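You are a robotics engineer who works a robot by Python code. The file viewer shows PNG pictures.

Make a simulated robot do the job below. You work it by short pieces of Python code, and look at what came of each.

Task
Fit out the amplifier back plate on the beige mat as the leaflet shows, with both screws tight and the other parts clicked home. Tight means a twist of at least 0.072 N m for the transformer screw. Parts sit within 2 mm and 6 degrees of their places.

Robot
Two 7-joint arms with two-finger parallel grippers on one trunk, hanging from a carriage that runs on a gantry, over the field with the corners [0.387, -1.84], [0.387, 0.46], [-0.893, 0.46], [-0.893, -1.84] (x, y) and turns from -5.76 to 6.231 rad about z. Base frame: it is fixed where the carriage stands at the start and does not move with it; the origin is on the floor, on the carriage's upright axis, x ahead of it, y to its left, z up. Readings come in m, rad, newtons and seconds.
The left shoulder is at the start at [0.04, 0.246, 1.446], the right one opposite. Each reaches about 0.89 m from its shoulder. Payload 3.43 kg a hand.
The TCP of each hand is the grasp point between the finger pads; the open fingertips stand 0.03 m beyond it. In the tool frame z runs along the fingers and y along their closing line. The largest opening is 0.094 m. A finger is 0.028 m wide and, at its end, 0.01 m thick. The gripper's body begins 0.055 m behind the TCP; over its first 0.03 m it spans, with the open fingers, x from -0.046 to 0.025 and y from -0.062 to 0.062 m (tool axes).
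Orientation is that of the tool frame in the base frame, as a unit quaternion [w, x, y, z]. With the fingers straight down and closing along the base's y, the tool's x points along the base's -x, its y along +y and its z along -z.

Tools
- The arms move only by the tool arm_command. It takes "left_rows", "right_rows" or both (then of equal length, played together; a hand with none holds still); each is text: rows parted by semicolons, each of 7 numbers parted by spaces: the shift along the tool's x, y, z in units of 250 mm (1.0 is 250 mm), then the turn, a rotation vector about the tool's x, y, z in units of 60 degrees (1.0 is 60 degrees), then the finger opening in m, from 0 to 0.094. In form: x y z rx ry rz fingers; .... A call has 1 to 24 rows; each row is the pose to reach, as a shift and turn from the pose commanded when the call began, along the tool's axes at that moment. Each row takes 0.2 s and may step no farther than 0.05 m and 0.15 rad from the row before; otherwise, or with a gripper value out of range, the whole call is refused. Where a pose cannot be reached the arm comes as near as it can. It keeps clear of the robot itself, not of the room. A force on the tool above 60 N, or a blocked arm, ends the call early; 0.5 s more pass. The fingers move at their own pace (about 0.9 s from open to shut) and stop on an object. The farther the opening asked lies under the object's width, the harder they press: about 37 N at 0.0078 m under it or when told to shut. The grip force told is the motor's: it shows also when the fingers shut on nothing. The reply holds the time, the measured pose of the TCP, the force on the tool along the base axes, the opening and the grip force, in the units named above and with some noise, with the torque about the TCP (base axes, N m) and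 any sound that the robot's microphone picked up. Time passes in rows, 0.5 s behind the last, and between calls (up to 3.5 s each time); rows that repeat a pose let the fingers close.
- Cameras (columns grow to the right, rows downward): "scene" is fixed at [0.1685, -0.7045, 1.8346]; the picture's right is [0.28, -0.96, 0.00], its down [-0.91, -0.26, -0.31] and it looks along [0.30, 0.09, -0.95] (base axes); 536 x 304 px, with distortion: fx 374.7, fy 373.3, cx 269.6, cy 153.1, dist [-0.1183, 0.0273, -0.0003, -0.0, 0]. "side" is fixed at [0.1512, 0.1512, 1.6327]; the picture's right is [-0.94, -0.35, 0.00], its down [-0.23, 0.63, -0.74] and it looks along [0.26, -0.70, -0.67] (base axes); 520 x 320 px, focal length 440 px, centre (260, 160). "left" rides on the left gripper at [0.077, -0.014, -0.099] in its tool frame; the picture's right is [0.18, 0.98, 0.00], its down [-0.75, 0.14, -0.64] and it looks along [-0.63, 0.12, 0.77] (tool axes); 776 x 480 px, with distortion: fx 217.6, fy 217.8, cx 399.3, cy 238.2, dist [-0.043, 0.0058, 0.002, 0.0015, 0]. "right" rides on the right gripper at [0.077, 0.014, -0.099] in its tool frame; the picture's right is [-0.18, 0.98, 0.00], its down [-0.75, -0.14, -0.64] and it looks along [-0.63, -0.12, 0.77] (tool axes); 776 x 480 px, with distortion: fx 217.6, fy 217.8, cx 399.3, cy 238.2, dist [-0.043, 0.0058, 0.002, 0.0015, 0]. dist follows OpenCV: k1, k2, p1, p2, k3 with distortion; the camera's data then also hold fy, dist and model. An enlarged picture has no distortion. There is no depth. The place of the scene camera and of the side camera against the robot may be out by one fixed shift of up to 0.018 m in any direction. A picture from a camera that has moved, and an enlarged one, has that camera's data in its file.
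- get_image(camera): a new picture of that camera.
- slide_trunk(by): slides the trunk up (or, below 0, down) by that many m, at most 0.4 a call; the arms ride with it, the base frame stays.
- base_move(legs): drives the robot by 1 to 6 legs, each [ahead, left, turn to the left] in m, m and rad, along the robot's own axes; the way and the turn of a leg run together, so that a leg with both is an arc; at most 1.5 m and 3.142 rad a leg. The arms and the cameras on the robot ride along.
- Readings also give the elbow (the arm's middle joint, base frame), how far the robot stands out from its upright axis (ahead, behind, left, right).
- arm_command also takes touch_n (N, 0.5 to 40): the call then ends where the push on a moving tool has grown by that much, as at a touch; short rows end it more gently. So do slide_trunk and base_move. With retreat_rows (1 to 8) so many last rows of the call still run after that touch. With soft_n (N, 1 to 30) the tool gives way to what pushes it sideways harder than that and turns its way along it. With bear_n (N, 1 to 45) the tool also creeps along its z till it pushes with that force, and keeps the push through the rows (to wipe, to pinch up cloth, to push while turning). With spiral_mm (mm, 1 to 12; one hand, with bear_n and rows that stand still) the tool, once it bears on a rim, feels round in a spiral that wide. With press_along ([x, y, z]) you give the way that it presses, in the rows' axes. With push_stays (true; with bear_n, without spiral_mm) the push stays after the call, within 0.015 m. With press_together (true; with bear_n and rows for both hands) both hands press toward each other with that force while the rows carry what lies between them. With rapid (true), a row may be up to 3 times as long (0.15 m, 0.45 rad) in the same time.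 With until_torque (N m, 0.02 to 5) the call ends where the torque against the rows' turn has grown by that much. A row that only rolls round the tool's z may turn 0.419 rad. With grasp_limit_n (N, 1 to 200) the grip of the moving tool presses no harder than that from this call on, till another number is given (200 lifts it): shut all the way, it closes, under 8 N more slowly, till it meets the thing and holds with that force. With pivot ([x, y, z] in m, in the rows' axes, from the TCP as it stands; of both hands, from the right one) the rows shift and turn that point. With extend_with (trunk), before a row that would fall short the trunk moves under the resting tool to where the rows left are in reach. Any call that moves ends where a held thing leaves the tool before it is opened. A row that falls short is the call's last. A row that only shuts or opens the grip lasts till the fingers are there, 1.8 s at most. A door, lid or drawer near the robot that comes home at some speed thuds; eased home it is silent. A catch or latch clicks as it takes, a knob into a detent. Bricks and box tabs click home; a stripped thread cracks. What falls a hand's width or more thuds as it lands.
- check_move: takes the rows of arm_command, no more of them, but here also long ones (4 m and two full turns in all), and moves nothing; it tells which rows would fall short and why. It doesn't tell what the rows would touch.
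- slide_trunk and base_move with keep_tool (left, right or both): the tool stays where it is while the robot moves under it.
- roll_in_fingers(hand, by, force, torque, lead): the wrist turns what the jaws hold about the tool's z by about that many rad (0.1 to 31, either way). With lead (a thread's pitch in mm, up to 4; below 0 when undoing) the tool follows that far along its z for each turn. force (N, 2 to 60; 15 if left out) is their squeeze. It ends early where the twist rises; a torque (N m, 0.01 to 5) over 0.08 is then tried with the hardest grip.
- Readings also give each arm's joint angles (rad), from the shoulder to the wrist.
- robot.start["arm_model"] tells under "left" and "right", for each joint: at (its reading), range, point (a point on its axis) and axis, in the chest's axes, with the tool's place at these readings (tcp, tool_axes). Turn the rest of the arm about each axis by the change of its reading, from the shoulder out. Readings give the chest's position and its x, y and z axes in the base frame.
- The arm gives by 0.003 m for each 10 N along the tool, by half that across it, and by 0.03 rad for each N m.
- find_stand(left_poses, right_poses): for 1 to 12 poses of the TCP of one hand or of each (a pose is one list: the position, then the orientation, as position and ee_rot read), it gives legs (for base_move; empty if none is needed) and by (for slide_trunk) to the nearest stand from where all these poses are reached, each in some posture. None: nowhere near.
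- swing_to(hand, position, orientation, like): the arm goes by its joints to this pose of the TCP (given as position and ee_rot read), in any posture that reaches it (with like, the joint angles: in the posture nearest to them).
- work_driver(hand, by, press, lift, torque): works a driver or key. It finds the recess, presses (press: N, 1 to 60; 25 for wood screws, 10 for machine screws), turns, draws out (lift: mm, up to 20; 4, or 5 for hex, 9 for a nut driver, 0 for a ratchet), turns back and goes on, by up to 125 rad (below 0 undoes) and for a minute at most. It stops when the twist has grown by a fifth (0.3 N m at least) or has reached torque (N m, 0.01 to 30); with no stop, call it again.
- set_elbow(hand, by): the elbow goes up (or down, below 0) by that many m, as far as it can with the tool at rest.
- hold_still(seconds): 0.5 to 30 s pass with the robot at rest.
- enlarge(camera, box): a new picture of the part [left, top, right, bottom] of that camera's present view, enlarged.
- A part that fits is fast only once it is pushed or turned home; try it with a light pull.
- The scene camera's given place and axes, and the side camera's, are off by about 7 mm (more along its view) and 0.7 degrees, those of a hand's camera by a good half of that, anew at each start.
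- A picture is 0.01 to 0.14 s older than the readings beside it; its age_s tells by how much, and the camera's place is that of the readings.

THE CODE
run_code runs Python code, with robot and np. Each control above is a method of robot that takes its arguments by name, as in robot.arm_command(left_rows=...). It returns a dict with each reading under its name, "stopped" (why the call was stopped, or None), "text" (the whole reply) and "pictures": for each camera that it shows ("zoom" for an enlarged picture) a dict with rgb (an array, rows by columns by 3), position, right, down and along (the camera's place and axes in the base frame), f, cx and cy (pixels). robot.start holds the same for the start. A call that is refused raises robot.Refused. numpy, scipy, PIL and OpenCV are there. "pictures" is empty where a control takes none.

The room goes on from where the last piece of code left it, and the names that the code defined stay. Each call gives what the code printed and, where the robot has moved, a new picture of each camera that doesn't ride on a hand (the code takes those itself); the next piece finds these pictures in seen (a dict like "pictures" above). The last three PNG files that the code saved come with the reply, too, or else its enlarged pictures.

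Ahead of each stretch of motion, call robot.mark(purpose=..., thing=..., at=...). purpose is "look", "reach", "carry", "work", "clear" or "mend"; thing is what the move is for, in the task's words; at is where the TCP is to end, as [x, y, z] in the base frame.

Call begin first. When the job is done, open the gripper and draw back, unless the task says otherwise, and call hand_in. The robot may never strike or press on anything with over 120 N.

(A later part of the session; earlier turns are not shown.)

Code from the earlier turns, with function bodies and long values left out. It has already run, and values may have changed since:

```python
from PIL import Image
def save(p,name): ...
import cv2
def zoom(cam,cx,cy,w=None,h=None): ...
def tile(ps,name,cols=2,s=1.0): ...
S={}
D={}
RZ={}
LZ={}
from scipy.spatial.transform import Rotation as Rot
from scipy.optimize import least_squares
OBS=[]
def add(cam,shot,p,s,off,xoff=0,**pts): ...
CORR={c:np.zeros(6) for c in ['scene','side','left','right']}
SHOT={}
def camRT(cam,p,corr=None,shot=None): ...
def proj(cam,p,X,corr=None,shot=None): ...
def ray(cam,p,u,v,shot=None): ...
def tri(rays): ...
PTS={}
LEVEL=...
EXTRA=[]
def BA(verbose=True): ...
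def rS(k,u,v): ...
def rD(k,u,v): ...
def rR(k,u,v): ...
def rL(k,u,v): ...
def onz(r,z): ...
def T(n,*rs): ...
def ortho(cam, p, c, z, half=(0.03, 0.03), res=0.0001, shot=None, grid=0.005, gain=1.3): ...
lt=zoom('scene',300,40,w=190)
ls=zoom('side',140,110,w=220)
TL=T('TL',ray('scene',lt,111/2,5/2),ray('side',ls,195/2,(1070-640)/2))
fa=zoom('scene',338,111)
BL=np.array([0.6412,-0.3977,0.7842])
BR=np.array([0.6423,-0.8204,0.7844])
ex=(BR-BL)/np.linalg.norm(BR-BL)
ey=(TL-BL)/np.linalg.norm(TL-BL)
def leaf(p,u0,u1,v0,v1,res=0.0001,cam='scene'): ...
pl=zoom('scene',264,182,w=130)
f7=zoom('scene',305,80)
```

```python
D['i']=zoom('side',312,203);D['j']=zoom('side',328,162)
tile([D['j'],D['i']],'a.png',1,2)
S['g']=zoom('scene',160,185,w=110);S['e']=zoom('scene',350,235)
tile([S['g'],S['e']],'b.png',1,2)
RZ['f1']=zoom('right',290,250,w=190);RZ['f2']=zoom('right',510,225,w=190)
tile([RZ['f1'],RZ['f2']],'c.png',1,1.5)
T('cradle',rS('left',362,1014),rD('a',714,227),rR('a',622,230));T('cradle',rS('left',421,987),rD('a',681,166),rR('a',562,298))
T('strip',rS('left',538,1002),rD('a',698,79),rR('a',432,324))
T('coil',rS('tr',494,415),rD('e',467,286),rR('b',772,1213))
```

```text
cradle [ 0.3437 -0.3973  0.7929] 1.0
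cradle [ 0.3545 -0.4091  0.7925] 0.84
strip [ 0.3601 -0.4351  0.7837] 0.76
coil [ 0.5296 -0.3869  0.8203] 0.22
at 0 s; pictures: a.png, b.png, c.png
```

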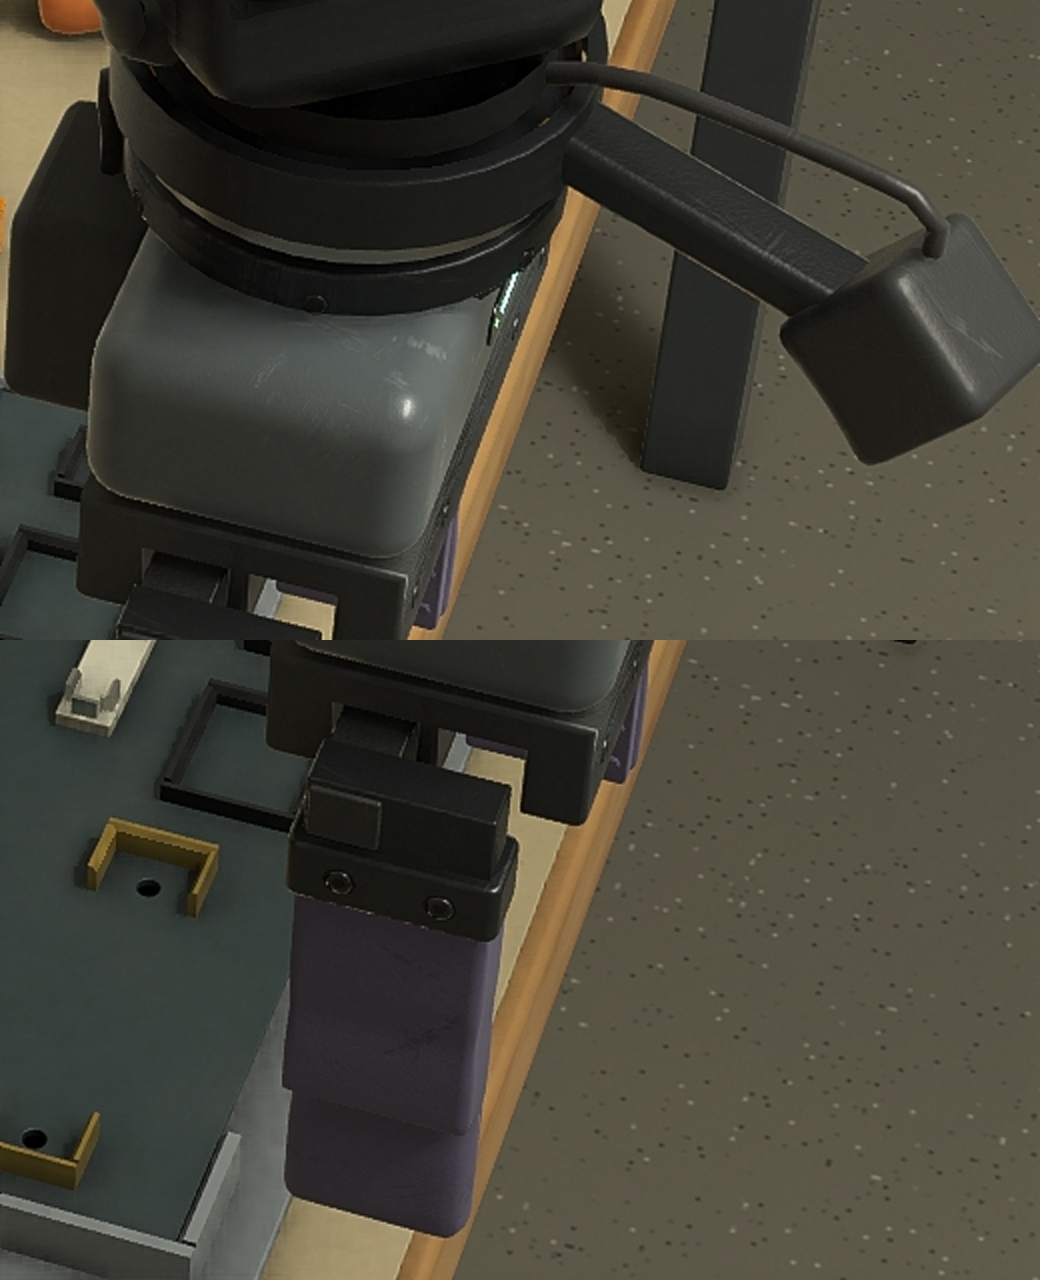

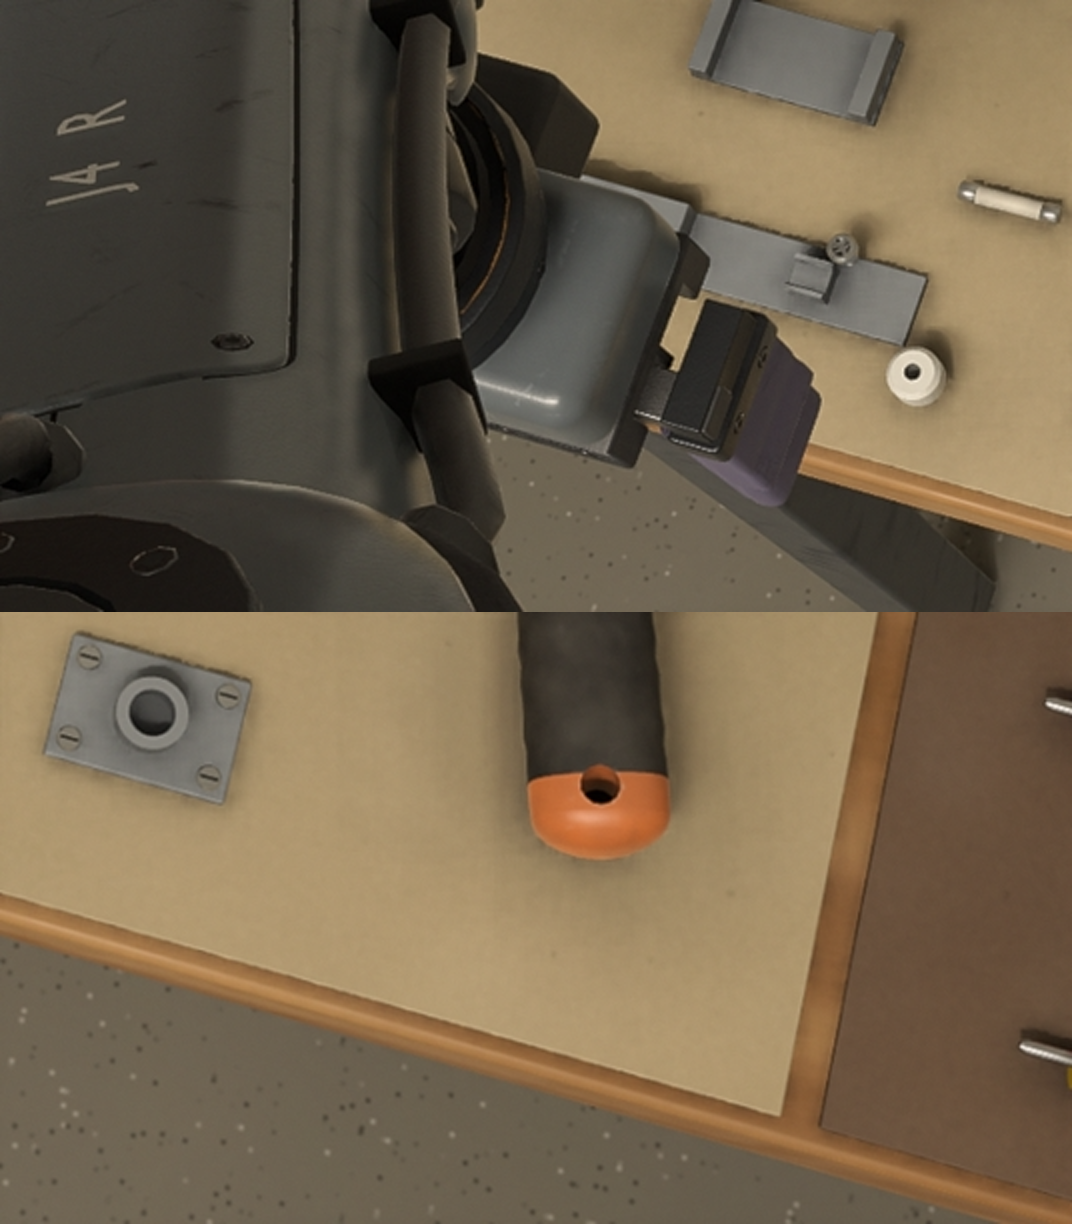

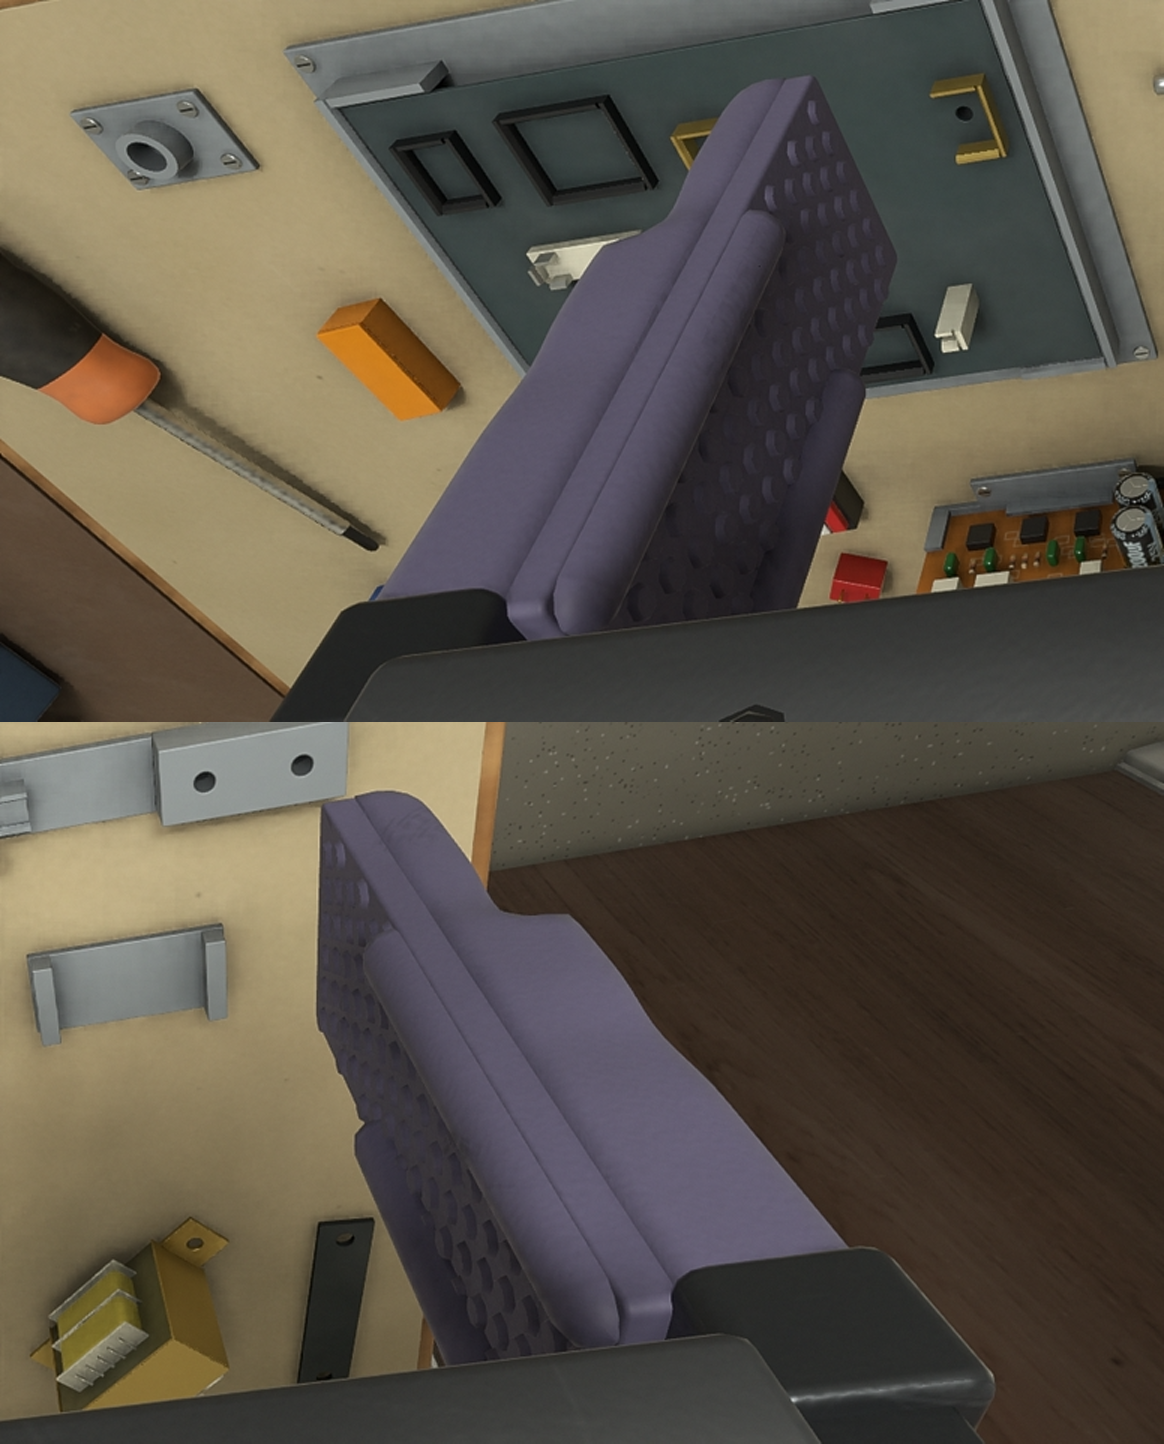

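```python
def qR(q): return Rot.from_quat([q[1],q[2],q[3],q[0]]).as_matrix()
def Rq(R): q=Rot.from_matrix(R).as_quat(); return [float(q[3]),float(q[0]),float(q[1]),float(q[2])]
RD=np.diag([-1.,1,-1])
def Ry(deg): return Rot.from_euler('z',deg,degrees=True).as_matrix()@RD
pR=np.array([0.2736,-0.4158,1.028]); RR=RD
def ony(r,y): t,d=r; return t+d*(y-t[1])/d[1]
for k,u,v,y in [('c',821,340,-.047),('c',945,606,-.047),('a',1064,250,.047),('a',1057,585,.047)]:
    print(k,(ony(rR(k,u,v),pR[1]+y)-pR)@RR)
for u,v in [(285,1195),(455,1240)]: print((ony(rD('i',u,v),pR[1]+.055)-pR)@RR)
for u,v in [(5,385),(15,235),(80,100),(865,465),(1040,330),(960,213),(780,325),(128,190),(565,200)]: print((u,v),(ony(rD('j',u,v),pR[1]+.015)-pR)@RR)
print('edge',onz(rS('e',780,1115),0.78),onz(rS('e',780,1160),0.777),onz(rS('e',600,859),0.793),onz(rS('e',528,800),0.796),onz(rS('e',669,800),0.796))
print(onz(rS('drv2',748,692),0.792),onz(rS('drv2',699,735),0.792),onz(rS('drv2',809,735),0.792),onz(rS('drv2',699,900),0.795),onz(rS('drv2',836,900),0.795))
AM=robot.start['arm_model']
def fk(h,q,full=False):
    m=AM[h]; R=np.eye(3); t=np.zeros(3); pts=[]
    for i in range(7):
        a=np.array(m['axis'][i]);a=a/np.linalg.norm(a);p=np.array(m['point'][i]); pts.append(R@p+t)
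        Ri=Rot.from_rotvec(a*(q[i]-m['at'][i])).as_matrix()
        t=t+R@(p-Ri@p); R=R@Ri
    P=R@np.array(m['tcp'])+t; Rt=R@np.array(m['tool_axes']).T
    return (P,Rt,pts) if full else (P,Rt)
for h in ('left','right'):
    p=np.array(AM[h]['point']); print(np.linalg.norm(p[3]-p[1]),np.linalg.norm(p[4]-p[3]),np.linalg.norm(p[5]-p[4]),np.linalg.norm(np.array(AM[h]['tcp'])-p[5]))
def pose(p,R): return [float(a) for a in p]+Rq(R)
lp=[pose((0.579,-0.305,0.81),Ry(-4)),pose((0.381,-0.563,0.826),Ry(-90)),pose((0.56,-0.384,0.83),Ry(43)),pose((0.36,-0.41,0.82),Ry(-90))]
rp=[pose((0.59,-0.85,0.81),Ry(8)),pose((0.381,-0.525,1.0),Ry(0)),pose((0.571,-0.548,0.85),Ry(90)),pose((0.6,-0.646,0.81),Ry(30))]
print(robot.find_stand(left_poses=lp,right_poses=rp))
```

```text
c [ 0.0186 -0.047   0.0205]
c [-0.0071 -0.047   0.021 ]
a [0.01   0.047  0.0379]
a [-0.0203  0.047   0.0372]
[-0.0124  0.055   0.0274]
[0.0149 0.055  0.0268]
(5, 385) [-0.0437  0.015  -0.0669]
(15, 235) [-0.0433  0.015  -0.0969]
(80, 100) [-0.0347  0.015  -0.1251]
(865, 465) [ 0.0826  0.015  -0.0919]
(1040, 330) [ 0.1018  0.015  -0.1236]
(960, 213) [ 0.0882  0.015  -0.1406]
(780, 325) [ 0.0675  0.015  -0.1138]
(128, 190) [-0.0267  0.015  -0.1105]
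(565, 200) [ 0.0356  0.015  -0.1272]
edge [ 0.3039 -0.9492  0.78  ] [ 0.2942 -0.9519  0.777 ] [ 0.3479 -0.8942  0.793 ] [ 0.3562 -0.8745  0.796 ] [ 0.3653 -0.9064  0.796 ]
[ 0.4488 -0.8648  0.792 ] [ 0.4353 -0.8557  0.792 ] [ 0.4425 -0.881   0.792 ] [ 0.3959 -0.8636  0.795 ] [ 0.4048 -0.8946  0.795 ]
0.34017980539708703 0.2848234014262171 0.07812176393297836 0.18999999999999997
0.34020424747495437 0.2847028977723971 0.07816105168176794 0.19000013157890183
{'stopped': None, 'text': 'legs: [[0.3, -0.45, 0.0]]\nby: 0.0', 'legs': [[0.3, -0.45, 0.0]], 'by': 0.0, 'pictures': {}}
at 0 s; pictures: scene, side
```

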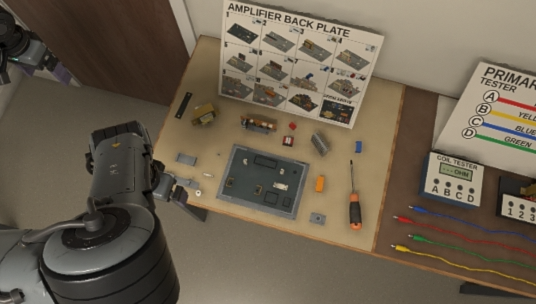

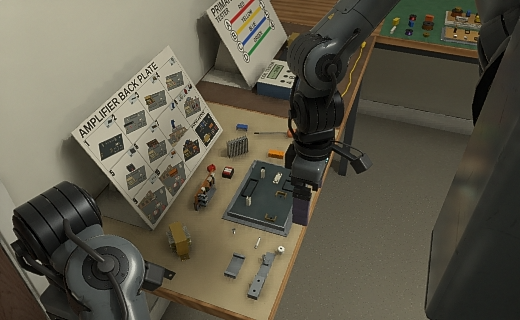

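```python
def ik(h,P,R,chest,q0=None):
    rg=np.array(AM[h]['range']); mid=rg.mean(1); hw=(rg[:,1]-rg[:,0])/2
    q0=np.clip(np.array(AM[h]['at']) if q0 is None else q0,rg[:,0]+1e-3,rg[:,1]-1e-3)
    def f(q):
        p,r=fk(h,q); return np.concatenate([(p+chest-P)*100,Rot.from_matrix(r@R.T).as_rotvec()*30,0.1*((q-mid)/hw)**3])
    s=least_squares(f,q0,bounds=(rg[:,0],rg[:,1]),max_nfev=60)
    return s.x,np.linalg.norm(f(s.x)[:6]),np.min(hw-abs(s.x-mid))
RG=np.array([[0,0,1.],[1,0,0],[0,1,0]]).T
LP=[((0.579,-0.305,0.81),Ry(-4)),((0.381,-0.563,0.826),Ry(-90)),((0.381,-0.563,0.826),Ry(90)),((0.56,-0.384,0.84),Ry(43)),((0.36,-0.41,0.82),Ry(0)),((0.381,-0.525,1.0),Ry(0)),((0.381,-0.6,1.0),Ry(0)),((0.42,-0.64,1.08),Ry(0)),((0.462,-0.689,0.83),Ry(0))]
RP=[((0.59,-0.85,0.81),Ry(8)),((0.41,-0.875,0.812),Ry(16)),((0.42,-0.656,1.03),RG),((0.571,-0.548,0.858),Ry(90)),((0.449,-0.6,0.87),Ry(90)),((0.6,-0.646,0.81),Ry(30)),((0.37,-0.645,0.83),Ry(0))]
for c in [(0.05,-0.6,1.446),(0.1,-0.6,1.446),(0.05,-0.6,1.37)]:
    print(c)
    for h,L in (('left',LP),('right',RP)):
        for P,R in L:
            q,e,m=ik(h,np.array(P),R,np.array(c)); print(' ',h,P,np.round(q,2),round(e,2),round(m,2))
LZ['f1']=zoom('left',310,205);LZ['f2']=zoom('left',475,225)
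tile([LZ['f1'],LZ['f2']],'a.png',1,1.5)
```

```text
(0.05, -0.6, 1.446)
  left (0.579, -0.305, 0.81) [ 0.41  0.13 -0.01  0.81 -0.36 -1.21  0.22] 0.0 0.53
  left (0.381, -0.563, 0.826) [ 0.07  0.12 -0.65  1.42 -0.71 -1.35 -0.22] 0.0 0.52
  left (0.381, -0.563, 0.826) [-0.08 -0.02 -0.63  1.46  0.39 -1.39  1.82] 0.0 0.38
  left (0.56, -0.384, 0.84) [ 0.35  0.12 -0.15  1.02 -0.66 -1.3   1.5 ] 0.0 0.52
  left (0.36, -0.41, 0.82) [-0.27  0.14 -0.19  1.66 -0.38 -1.36  0.59] 0.0 0.54
  left (0.381, -0.525, 1.0) [-0.04  0.17 -0.68  2.02  0.34 -1.9   0.37] 0.0 0.11
  left (0.381, -0.6, 1.0) [ 0.07  0.08 -0.84  1.89  0.32 -1.9   0.53] 0.0 0.11
  left (0.42, -0.64, 1.08) [ 0.15 -0.13 -0.7   1.85  0.   -2.01  0.71] 1.73 0.0
  left (0.462, -0.689, 0.83) [ 0.4  -0.21 -0.77  0.85 -0.44 -1.25  1.2 ] 0.0 0.19
  right (0.59, -0.85, 0.81) [-1.15  2.57  0.22  1.85 -0.26  0.04  2.52] 23.98 0.0
  right (0.41, -0.875, 0.812) [-1.15  2.57  0.06  2.08 -0.18 -0.12  2.37] 19.2 0.0
  right (0.42, -0.656, 1.03) [ 0.09  0.29 -0.17  1.36 -1.47  0.33  3.  ] 0.55 0.0
  right (0.571, -0.548, 0.858) [-1.15  2.57  0.58  2.05 -0.4  -0.03  1.29] 33.33 0.0
  right (0.449, -0.6, 0.87) [-1.15  2.57  0.51  2.19 -0.4  -0.12  1.33] 27.06 0.0
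  right (0.6, -0.646, 0.81) [-1.15  2.57  0.45  1.97 -0.34 -0.02  2.25] 32.26 0.0
  right (0.37, -0.645, 0.83) [-1.15  2.57  0.37  2.27 -0.32 -0.19  2.86] 27.03 0.0
(0.1, -0.6, 1.446)
  left (0.579, -0.305, 0.81) [ 0.21  0.09  0.07  1.1  -0.26 -1.31  0.1 ] 0.0 0.49
  left (0.381, -0.563, 0.826) [-0.07  0.17 -0.7   1.57 -0.47 -1.39 -0.4 ] 0.0 0.57
  left (0.381, -0.563, 0.826) [-0.18  0.03 -0.71  1.56  0.51 -1.38  1.78] 0.0 0.44
  left (0.56, -0.384, 0.84) [ 0.12  0.03 -0.07  1.31 -0.24 -1.42  1.05] 0.0 0.43
  left (0.36, -0.41, 0.82) [-0.39  0.2  -0.24  1.76 -0.38 -1.32  0.67] 0.0 0.61
  left (0.381, -0.525, 1.0) [-0.11  0.27 -0.77  2.14  0.35 -1.89  0.47] 0.0 0.12
  left (0.381, -0.6, 1.0) [-0.    0.15 -0.92  2.    0.28 -1.9   0.66] 0.0 0.11
  left (0.42, -0.64, 1.08) [ 0.06 -0.06 -0.79  1.98 -0.   -2.01  0.8 ] 2.31 0.0
  left (0.462, -0.689, 0.83) [ 0.27 -0.14 -0.82  1.06 -0.44 -1.32  1.25] 0.01 0.26
  right (0.59, -0.85, 0.81) [-1.15  2.57  0.19  1.92 -0.24 -0.01  2.53] 22.44 0.0
  right (0.41, -0.875, 0.812) [ 0.18  0.76 -0.86  1.57 -0.97 -0.79  1.47] 0.0 0.5
  right (0.42, -0.656, 1.03) [-0.07  0.29 -0.12  1.52 -1.47  0.31  3.  ] 0.74 0.0
  right (0.571, -0.548, 0.858) [-1.15  2.57  0.57  2.11 -0.4  -0.06  1.32] 32.2 0.0
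  right (0.449, -0.6, 0.87) [-1.15  2.57  0.49  2.26 -0.39 -0.16  1.35] 26.65 0.0
  right (0.6, -0.646, 0.81) [-1.15  2.57  0.43  2.03 -0.33 -0.05  2.27] 30.89 0.0
  right (0.37, -0.645, 0.83) [-1.15  2.57  0.33  2.34 -0.31 -0.24  2.86] 27.15 0.0
(0.05, -0.6, 1.37)
  left (0.579, -0.305, 0.81) [ 0.34  0.09  0.12  1.14 -0.52 -1.48  0.31] 0.0 0.49
  left (0.381, -0.563, 0.826) [-0.07  0.07 -0.69  1.72  0.27 -1.62 -1.15] 0.0 0.39
  left (0.381, -0.563, 0.826) [-0.03  0.07 -0.78  1.69  0.64 -1.63  1.72] 0.0 0.38
  left (0.56, -0.384, 0.84) [ 0.24 -0.01 -0.04  1.37 -0.14 -1.61  0.93] 0.0 0.39
  left (0.36, -0.41, 0.82) [-0.3   0.12 -0.35  1.9   0.59 -1.58 -0.22] 0.0 0.43
  left (0.381, -0.525, 1.0) [-0.1   0.06 -0.53  2.18 -0.   -2.01  0.53] 2.36 0.0
  left (0.381, -0.6, 1.0) [ 0.02 -0.02 -0.7   2.04 -0.   -2.01  0.7 ] 2.23 0.0
  left (0.42, -0.64, 1.08) [ 0.17 -0.14 -0.7   1.95 -0.   -2.01  0.71] 6.69 0.0
  left (0.462, -0.689, 0.83) [ 0.32 -0.21 -0.63  1.15 -0.63 -1.52  1.29] 0.0 0.19
  right (0.59, -0.85, 0.81) [-1.15  2.57  0.29  1.82 -0.34  0.07  2.53] 17.54 0.0
  right (0.41, -0.875, 0.812) [-1.15  2.57  0.12  2.09 -0.25 -0.13  2.41] 12.1 0.0
  right (0.42, -0.656, 1.03) [ 0.09  0.31 -0.16  1.47 -1.47  0.4   3.  ] 5.55 0.0
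  right (0.571, -0.548, 0.858) [-1.15  2.57  0.68  2.04 -0.49 -0.    1.33] 28.41 0.0
  right (0.449, -0.6, 0.87) [-1.15  2.57  0.62  2.2  -0.51 -0.09  1.39] 21.86 0.0
  right (0.6, -0.646, 0.81) [-1.15  2.57  0.53  1.96 -0.42  0.01  2.28] 26.67 0.0
  right (0.37, -0.645, 0.83) [-1.15  2.57  0.47  2.3  -0.42 -0.19  2.93] 21.27 0.0
at 0 s; pictures: a.png
```

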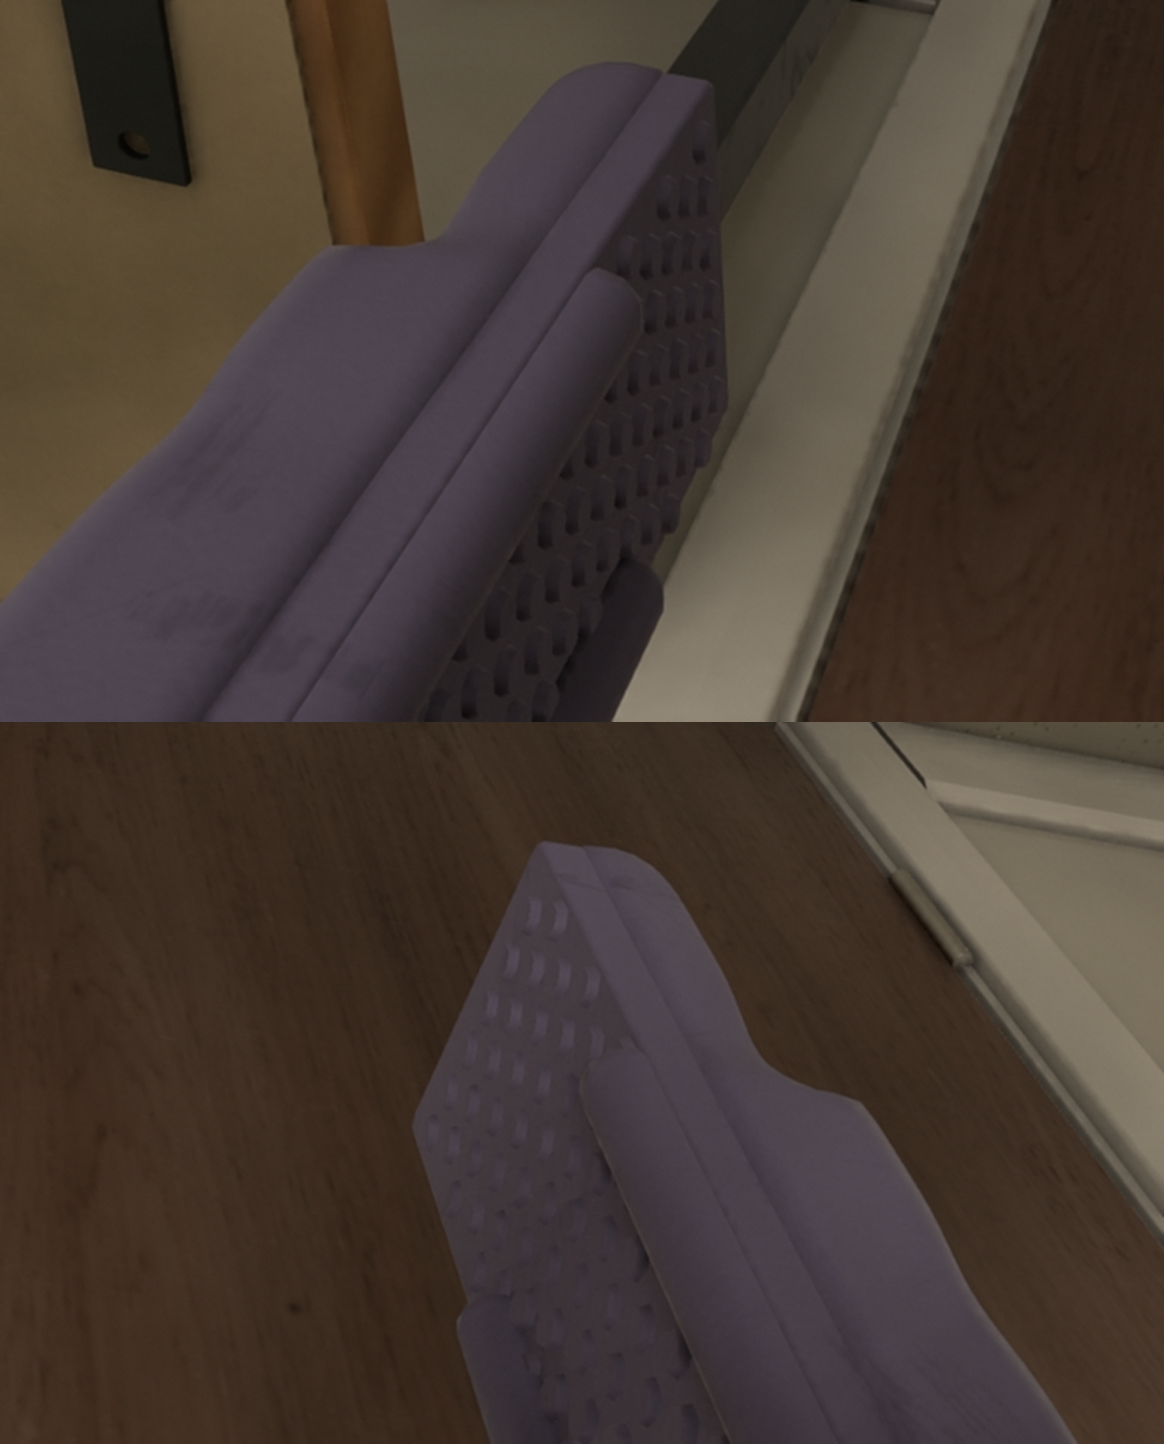

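```python
NOM={'right':dict(position=np.array([.077,.0143,-.099]),right=np.array([-.1831,.9831,0]),down=np.array([-.7539,-.1404,-.6418]),along=np.array([-.631,-.1175,.7669])),
     'left':dict(position=np.array([.077,-.0143,-.099]),right=np.array([.1831,.9831,0]),down=np.array([-.7539,.1404,-.6418]),along=np.array([-.631,.1175,.7669]))}
def intool(h,p): return {**p,**NOM[h]}
add('left',None,intool('left',LZ['f1']),1.5,0,c_nm=(712,79),c_fm=(727,415))
add('left',None,intool('left',LZ['f2']),1.5,722,c_np=(540,840),c_fp=(411,1127))
add('right',None,intool('right',RZ['c']),1.5,0,c_nm=(821,338),c_fm=(946,608))
add('right',None,intool('right',RZ['a']),1.5,0,c_np=(1064,249),c_fp=(1057,586))
CONS=[lambda P:[(P['c_nm'][0]+P['c_fm'][0])/.0002,(P['c_np'][0]+P['c_fp'][0])/.0002,(P['c_nm'][0]-P['c_np'][0])/.0001,(P['c_nm'][0]-.0138)/.0005,
 (P['c_nm'][1]+P['c_np'][1])/.0001,(P['c_nm'][1]-P['c_fm'][1])/.0001,(P['c_np'][1]-P['c_fp'][1])/.0001,(P['c_np'][1]-.048)/.001]+[(P[n][2]-P['c_nm'][2])/.0001 for n in('c_fm','c_np','c_fp')]+[(P['c_nm'][2]-.0298)/.0005],
 lambda P:[(np.linalg.norm(P['fNL']-P['fNR'])-.222)/.0003,(np.linalg.norm(P['fNL']-P['fFL'])-.162)/.0003,(np.linalg.norm(P['hL']-P['hB'])-np.hypot(.164,.08))/.0003]]
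SHOTSIG=np.array([.0006]*3+[.0012]*3)
def BA(verbose=True):
    names=sorted(set(o[3] for o in OBS)); cams=list(CORR)
    shots=sorted(set((o[0],o[1]) for o in OBS if o[0] in('left','right') and o[1] is not None),key=str)
    for n in names:
        if n not in PTS: PTS[n]=tri([ray(o[0],o[2],o[4],o[5]) for o in OBS if o[3]==n])
    x0=np.concatenate([CORR[c] for c in cams]+[SHOT.get(s,np.zeros(6)) for s in shots]+[PTS[n] for n in names])
    groups={}
    for o in OBS: groups.setdefault((o[0],o[1],id(o[2])),[]).append(o)
    def un(x):
        C={c:x[6*i:6*i+6] for i,c in enumerate(cams)}; k=24
        Sh={s:x[k+6*i:k+6*i+6] for i,s in enumerate(shots)}; k+=6*len(shots)
        P={n:x[k+3*i:k+3*i+3] for i,n in enumerate(names)}; return C,Sh,P
    def res(x):
        C,Sh,P=un(x); r=[]
        for (c,s,_),os in groups.items():
            uv=proj(c,os[0][2],np.array([P[o[3]] for o in os]),C[c],Sh.get((c,s)))
            r.append(((uv-np.array([o[4:6] for o in os]))/(0.6 if s is not None else 1.0)).ravel())
        for c in cams:
            sg=np.array([.007,.007,.010,.008,.008,.008]) if c in('scene','side') else np.array([.0025,.0025,.003,.005,.005,.005])
            r.append(C[c]/sg)
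        for s in shots: r.append(Sh[s]/SHOTSIG)
        for g in LEVEL:
            z=np.array([P[n][2] for n in g if n in P]); r.append((z-z.mean())/0.0002)
        for n,a,v,sg in EXTRA: r.append([(P[n][a]-v)/sg])
        for c in CONS: r.append(c(P))
        return np.concatenate(r)
    sol=least_squares(res,x0,x_scale=0.001,loss='soft_l1',f_scale=2,max_nfev=25)
    C,Sh,P=un(sol.x); CORR.update(C);SHOT.update(Sh);PTS.update(P)
    cov=np.linalg.inv(sol.jac.T@sol.jac); sd=un(np.sqrt(np.diag(cov)))
    e=[(float(np.linalg.norm(proj(o[0],o[2],P[o[3]],None,Sh.get((o[0],o[1])))-np.array(o[4:6]))),o[0],o[1],o[3]) for o in OBS]
    print('rms',np.sqrt(np.mean([a[0]**2 for a in e])),[(round(a[0],1),)+a[1:] for a in sorted(e,key=lambda a:-a[0])[:5]])
    for c in cams: print(c,C[c],sd[0][c])
    for s in shots: print(s,Sh[s])
    for n in (names if verbose is True else verbose or []): print(n,P[n],sd[2][n])
PTS.update(c_nm=np.array([.014,-.048,.03]),c_fm=np.array([-.014,-.048,.03]),c_np=np.array([.014,.048,.03]),c_fp=np.array([-.014,.048,.03]))
BA(['c_nm','c_fp','hL','hR','hB','k1','padN','padF'])
QN=np.array([0.1,0.3,-0.2,1.4,0,-1.4,0.0])
for P,R in RP:
    q,e,m=ik('right',np.array(P),R,np.array([.1,-.6,1.446]),QN); print(P,np.round(q,2),round(e,2),round(m,2))
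import time
```

```text
rms 0.7332025981801708 [(3.9, 'right', None, 'c_fp'), (3.5, 'right', None, 'c_fm'), (2.2, 'left', None, 'c_fp'), (1.8, 'left', None, 'c_fm'), (1.1, 'side', 0, 'tA')]
scene [-0.0077 -0.0069  0.0141 -0.0033 -0.0018 -0.0002] [0.0038 0.0032 0.002  0.003  0.0035 0.0017]
side [-0.0084  0.0058  0.0061  0.0016  0.0013  0.0008] [0.0021 0.0018 0.0015 0.0015 0.002  0.0018]
left [ 0.0025  0.0001  0.0015 -0.006  -0.0033  0.    ] [0.0003 0.0005 0.0016 0.0026 0.002  0.0014]
right [-0.0001 -0.0006 -0.0017  0.0056  0.0048 -0.0033] [0.0003 0.0005 0.0017 0.0023 0.0019 0.0014]
('left', 0) [ 0.0002  0.0005 -0.0005 -0.0004 -0.0002 -0.0008]
('right', 0) [-0.0003 -0.0004  0.0004  0.0005  0.0002  0.0009]
c_nm [ 0.0141 -0.0481  0.0297] [0.0002 0.0005 0.0005]
c_fp [-0.0142  0.0481  0.0297] [0.0002 0.0005 0.0005]
hL [ 0.3803 -0.5214  0.7976] [0.0012 0.0006 0.0017]
hR [ 0.3806 -0.5973  0.7977] [0.0012 0.0007 0.0017]
hB [ 0.461  -0.6852  0.7976] [0.0013 0.0007 0.0017]
k1 [ 0.3896 -0.3474  0.7812] [0.0011 0.0006 0.0017]
padN [ 0.5387 -0.2998  0.7837] [0.0012 0.0007 0.0017]
padF [ 0.6144 -0.3056  0.7839] [0.0013 0.0008 0.0017]
(0.59, -0.85, 0.81) [ 0.35  0.22 -0.25  0.95 -0.77 -1.15  0.74] 0.0 0.62
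(0.41, -0.875, 0.812) [-0.25  0.22  0.01  1.6  -0.77 -1.26  0.52] 0.0 0.62
(0.42, -0.656, 1.03) [ 0.7  -0.1   1.15  0.03  1.47 -2.01 -0.76] 11.92 0.0
(0.571, -0.548, 0.858) [ 0.59 -0.17 -0.74  0.72 -0.78 -1.17 -0.12] 0.0 0.23
(0.449, -0.6, 0.87) [ 0.06 -0.   -0.6   1.47 -0.59 -1.51 -0.39] 0.0 0.4
(0.6, -0.646, 0.81) [ 0.59 -0.05 -0.67  0.62 -0.67 -1.04  0.68] 0.0 0.35
(0.37, -0.645, 0.83) [-0.06  0.21 -0.71  1.6  -0.63 -1.38  1.35] 0.0 0.61
at 0 s; pictures: none, as the robot has not moved
```

```python
from scipy.spatial.transform import Slerp
EST={};GR={'left':0.094,'right':0.094};LOG=[];last=None;NS=0
def campose(h,p):
    Rn=np.stack([NOM[h][k] for k in('right','down','along')],1); Rc=np.stack([p[k] for k in('right','down','along')],1)
    R=Rot.from_matrix(Rc@Rn.T).as_matrix(); return np.asarray(p['position'])-R@NOM[h]['position'],R
def ang(R): # yaw deg, tilt vector deg
    yaw=np.degrees(np.arctan2(-R[1,0],-R[0,0])); return np.round([yaw,np.degrees(R[0,2]),np.degrees(R[1,2])],2)
def upd(r,hs=('left','right'),show=None):
    global last,NS
    last=r;NS+=1;LOG.append({k:v for k,v in r.items() if k!='pictures'})
    for h in hs:
        p1=np.array(r[h+'_position']);R1=qR(r[h+'_ee_rot'])
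        pic=robot.get_image(camera=h)['pictures'][h]; p2,R2=campose(h,pic)
        p3,R3=fk(h,r[h+'_joint angles']);C=np.array(r['chest axes']).T;p3=C@p3+np.array(r['chest position']);R3=C@R3
        EST[h]=(p1,Rot.from_matrix([R1,R2]).mean().as_matrix())
        if show is None or h in show:
            print(h,'p',p1,'cam',np.round((p2-p1)*1e3,1),'fk',np.round((p3-p1)*1e3,1),'ang',ang(R1),ang(R2),ang(R3))
            print('   F',r[h+'_wrist_force'],'T',r[h+'_wrist_torque'],'w',r[h+'_grip_width'],r[h+'_grip_force'],'q',r[h+'_joint angles'])
    known=('stopped','text','time','pictures','trunk travel left (down, up)','robot x, y, heading','stands out','chest position','chest axes')
    ex={k:v for k,v in r.items() if k not in known and k.split('_',1)[-1] not in('position','ee_rot','wrist_force','wrist_torque','grip_width','grip_force','joint angles','elbow')}
    extra=[l for l in r['text'].split('\n') if l.split(':')[0] not in r]
    print('shot',NS,'t',r['time'],'stopped',r['stopped'],'chest',r['chest position'],ex,extra)
def row(h,p,R,g):
    p0,R0=EST[h]; d=R0.T@(np.asarray(p)-p0)/0.25; w=Rot.from_matrix(R0.T@R).as_rotvec()/np.radians(60)
    return ' '.join('%.5f'%a for a in list(d)+list(w))+' %.4f'%g
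def plan(h,wps,v=0.04,w=0.13,blend=0.04,nmin=1):
    # wps: list of (p,R or None,g or None); rounded corners, eased ends
    P=[EST[h][0]];Rs=[EST[h][1]];G=[GR[h]]
    for p,R,g in wps: P.append(np.asarray(p,float));Rs.append(Rs[-1] if R is None else R);G.append(G[-1] if g is None else g)
    n=len(P)-1; s=np.linspace(0,n,200*n+1); P=np.array(P)
    X=np.stack([np.interp(s,range(n+1),P[:,k]) for k in range(3)],1)
    L=np.linalg.norm(np.diff(P,axis=0),axis=1)+1e-9
    for i in range(1,n):
        b=min(blend,L[i-1]*.5,L[i]*.5);a0=b/L[i-1];a1=b/L[i]
        m=(s>=i-a0)&(s<=i+a1); t=np.interp(s[m],[i-a0,i,i+a1],[0,.5,1])[:,None]
        A=P[i]+(P[i-1]-P[i])*a0;B=P[i]+(P[i+1]-P[i])*a1
        X[m]=(1-t)**2*A+2*t*(1-t)*P[i]+t*t*B
    sl=Slerp(range(n+1),Rot.from_matrix(Rs)); Q=sl(s)
    c=np.maximum(np.linalg.norm(np.diff(X,axis=0),axis=1)/v,(Q[:-1].inv()*Q[1:]).magnitude()/w)+1e-7
    c=np.concatenate([[0],np.cumsum(c)]);N=max(nmin,int(np.ceil(c[-1]+0.9)))
    st=np.ones(N)
    if N>2: st[0]=st[-1]=.55
    ss=np.clip(np.interp(np.cumsum(st)/st.sum()*c[-1],c,s),0,n)
    return [(np.array([np.interp(a,s,X[:,k]) for k in range(3)]),sl(a).as_matrix(),G[min(n,int(np.ceil(a-1e-9)))]) for a in ss]
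def rows(h,pl): return '; '.join(row(h,*a) for a in pl)
def run(pls,**kw):
    N=max(len(p) for p in pls.values()); pls={h:p+[p[-1]]*(N-len(p)) for h,p in pls.items()}
    assert N<=24,N
    r=robot.arm_command(**{h+'_rows':rows(h,p) for h,p in pls.items()},**kw)
    for h,p in pls.items(): GR[h]=p[-1][2]
    upd(r,show=list(pls)); return r
def go(h,wps,v=0.04,w=0.13,blend=0.04,hold=0,nmin=1,**kw):
    pl=plan(h,wps,v,w,blend,nmin); return run({h:pl+[pl[-1]]*hold},**kw)
def chk(h,wps,**k):
    pl=plan(h,wps,**k); print(len(pl),robot.check_move(**{h+'_rows':rows(h,pl)})['text'])
def mark(purpose,thing,at): robot.mark(purpose=purpose,thing=thing,at=[round(float(a),4) for a in at])
mark('reach','rubber pad of the transformer',(0.577,-0.303,0.812))
upd(robot.base_move(legs=[[0.07,-0.60,0]]))
print(last['text'])
```

```text
left p [ 0.5345 -0.6507  1.0792] cam [-0.9 -1.5  0.5] fk [ 0.5 -1.7 -1. ] ang [0.92 0.   0.  ] [ 1.04  0.09 -0.05] [ 0.89  0.01 -0.05]
   F [-0.4, 0.1, -0.6] T [0.03, -0.03, -0.01] w 0.0939 0.1 q [0.429, -0.182, -0.723, 1.529, 0.379, -1.995, 0.38]
right p [ 0.3529 -1.0178  1.0277] cam [ 1.3  0.2 -0.1] fk [ 1.   0.  -0.6] ang [ 1.03 -0.    0.11] [0.84 0.03 0.14] [ 0.96 -0.03  0.08]
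   F [-0.5, -0.1, -0.3] T [0.0, 0.01, 0.02] w 0.094 0.1 q [-0.822, 1.876, 0.058, 2.196, -0.791, -0.241, 2.236]
shot 1 t 3.7 stopped None chest [0.0742, -0.6066, 1.4459] {} []
time: 3.7
left_position: [0.5345, -0.6507, 1.0792]
left_ee_rot: [0.0, -0.008, 1.0, 0.0]
left_wrist_force: [-0.4, 0.1, -0.6]
left_wrist_torque: [0.03, -0.03, -0.01]
left_grip_width: 0.0939
left_grip_force: 0.1
left_joint angles: [0.429, -0.182, -0.723, 1.529, 0.379, -1.995, 0.38]
left_elbow: [0.2674, -0.4399, 1.1561]
right_position: [0.3529, -1.0178, 1.0277]
right_ee_rot: [0.0, -0.009, 1.0, 0.001]
right_wrist_force: [-0.5, -0.1, -0.3]
right_wrist_torque: [0.0, 0.01, 0.02]
right_grip_width: 0.094
right_grip_force: 0.1
right_joint angles: [-0.822, 1.876, 0.058, 2.196, -0.791, -0.241, 2.236]
right_elbow: [0.2182, -1.1705, 1.4948]
trunk travel left (down, up): [-0.679, 0.102]
robot x, y, heading: [0.0746, -0.605, 0.019]
stands out: [0.51, 0.094, 0.313, 0.65]
chest position: [0.0742, -0.6066, 1.4459]
chest axes: [[0.9999, 0.016, 0.0], [-0.016, 0.9999, -0.0001], [0.0, 0.0001, 1.0]]
at 4 s; pictures: scene, side
```

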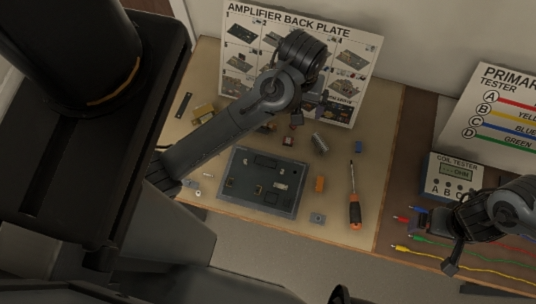

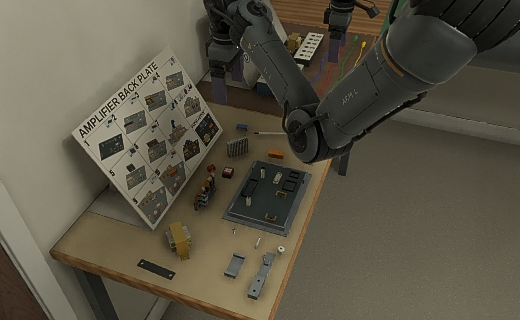

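```python
SZ={'scene':(536,304),'side':(520,320),'left':(776,480),'right':(776,480)}
def full(cam): return robot.get_image(camera=cam)['pictures'][cam]
def projd(cam,p,X):
    R,t=camRT(cam,p); q=(np.asarray(X)-t)@R
    if q[2]<=0: return None
    x,y=q[:2]/q[2]; r2=x*x+y*y
    if 'dist' in p:
        k1,k2,p1,p2,_=p['dist']; k=1+k1*r2+k2*r2*r2
        x,y=x*k+2*p1*x*y+p2*(r2+2*x*x),y*k+p1*(r2+2*y*y)+2*p2*x*y
    return np.array([p['f']*x+p['cx'],p.get('fy',p['f'])*y+p['cy']])
def zat(cam,X,k=6,p=None):
    uv=projd(cam,full(cam) if p is None else p,X)
    if uv is None or not(0<uv[0]<SZ[cam][0] and 0<uv[1]<SZ[cam][1]): return None
    return zoom(cam,uv[0],uv[1],w=SZ[cam][0]/k)
REF={}
for o in OBS:
    if o[0]=='scene' and o[3] not in REF: REF[o[3]]=o
FEAT=['fNL','fNR','fFL','fFR','hL','hR','hB','gFL','gNL','gNR','ring','padN','padF','trL','bush']
HALF={'hB':.008,'ring':.009,'bush':.005,'hL':.0045,'hR':.0045,'padN':.0055,'padF':.0055,'trL':.005}
def match(cam,shot,names=None,addobs=True,win=0.005,thr=0.7):
    p0=full(cam); out=[];ims=[]
    for n in names or FEAT:
        X=PTS[n]; z=zat(cam,X,p=p0)
        if z is None: continue
        o=REF[n]; c=onz(ray(o[0],o[2],o[4],o[5],SHOT.get((o[0],o[1]))),X[2]); hf=HALF.get(n,.0042)
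        t=ortho(o[0],o[2],c,X[2],(hf,hf),0.0001,grid=0,shot=SHOT.get((o[0],o[1]))); im=ortho(cam,z,X,X[2],(hf+win,hf+win),0.0001,grid=0)
        m=cv2.matchTemplate(cv2.GaussianBlur(cv2.cvtColor(im,7),(0,0),2),cv2.cvtColor(t,7),cv2.TM_CCOEFF_NORMED); _,sc,_,(j,i)=cv2.minMaxLoc(m)
        Y=X+np.array([win-i*1e-4,win-j*1e-4,0]); ok=sc>thr and 0<i<m.shape[0]-1 and 0<j<m.shape[1]-1
        print(n,round(sc,2),np.round((Y-X)[:2]*1e3,1),'' if ok else 'X',end=' | ')
        if ok:
            u,v=proj(cam,z,Y); out.append((cam,shot,z,n,u,v))
            im=im.copy();cv2.circle(im,(j+t.shape[1]//2,i+t.shape[0]//2),2,(255,0,0),-1);cv2.putText(im,n,(2,14),0,.5,(255,255,0));ims.append(im)
    print()
    if addobs: OBS.extend(out)
    return out,ims
o,i1=match('left',NS);o,i2=match('right',NS)
tile(i1+i2,'a.png',5)
tile([full('left'),full('right')],'b.png',1)
```

```text
fFL 0.89 [-0.6 -0.8]  | fFR 0.32 [-1.2 -0.9] X | hL 0.98 [-0.6 -1.2]  | hB 0.7 [-0.4 -1. ]  | padN 0.62 [ 0. -1.] X | padF 0.53 [ 0.  -0.1] X | trL 0.44 [ 2.3 -4.8] X | 
fNR 0.7 [-0.4 -1.1] X | fFL 0.37 [3.8 2.3] X | fFR 0.52 [-4.8 -5.1] X | hL 0.98 [-0.1 -2.7]  | hR 0.51 [0.  0.1] X | hB 0.75 [-0.3 -2.1]  | gFL 0.78 [-0.3 -1.2]  | gNL 0.83 [-0.2 -1.1]  | gNR 0.85 [-0.3 -0.6]  | ring 0.88 [-0.2 -0.5]  | padF 0.24 [ 4.9 -5. ] X |
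at 4 s; pictures: a.png, b.png
```

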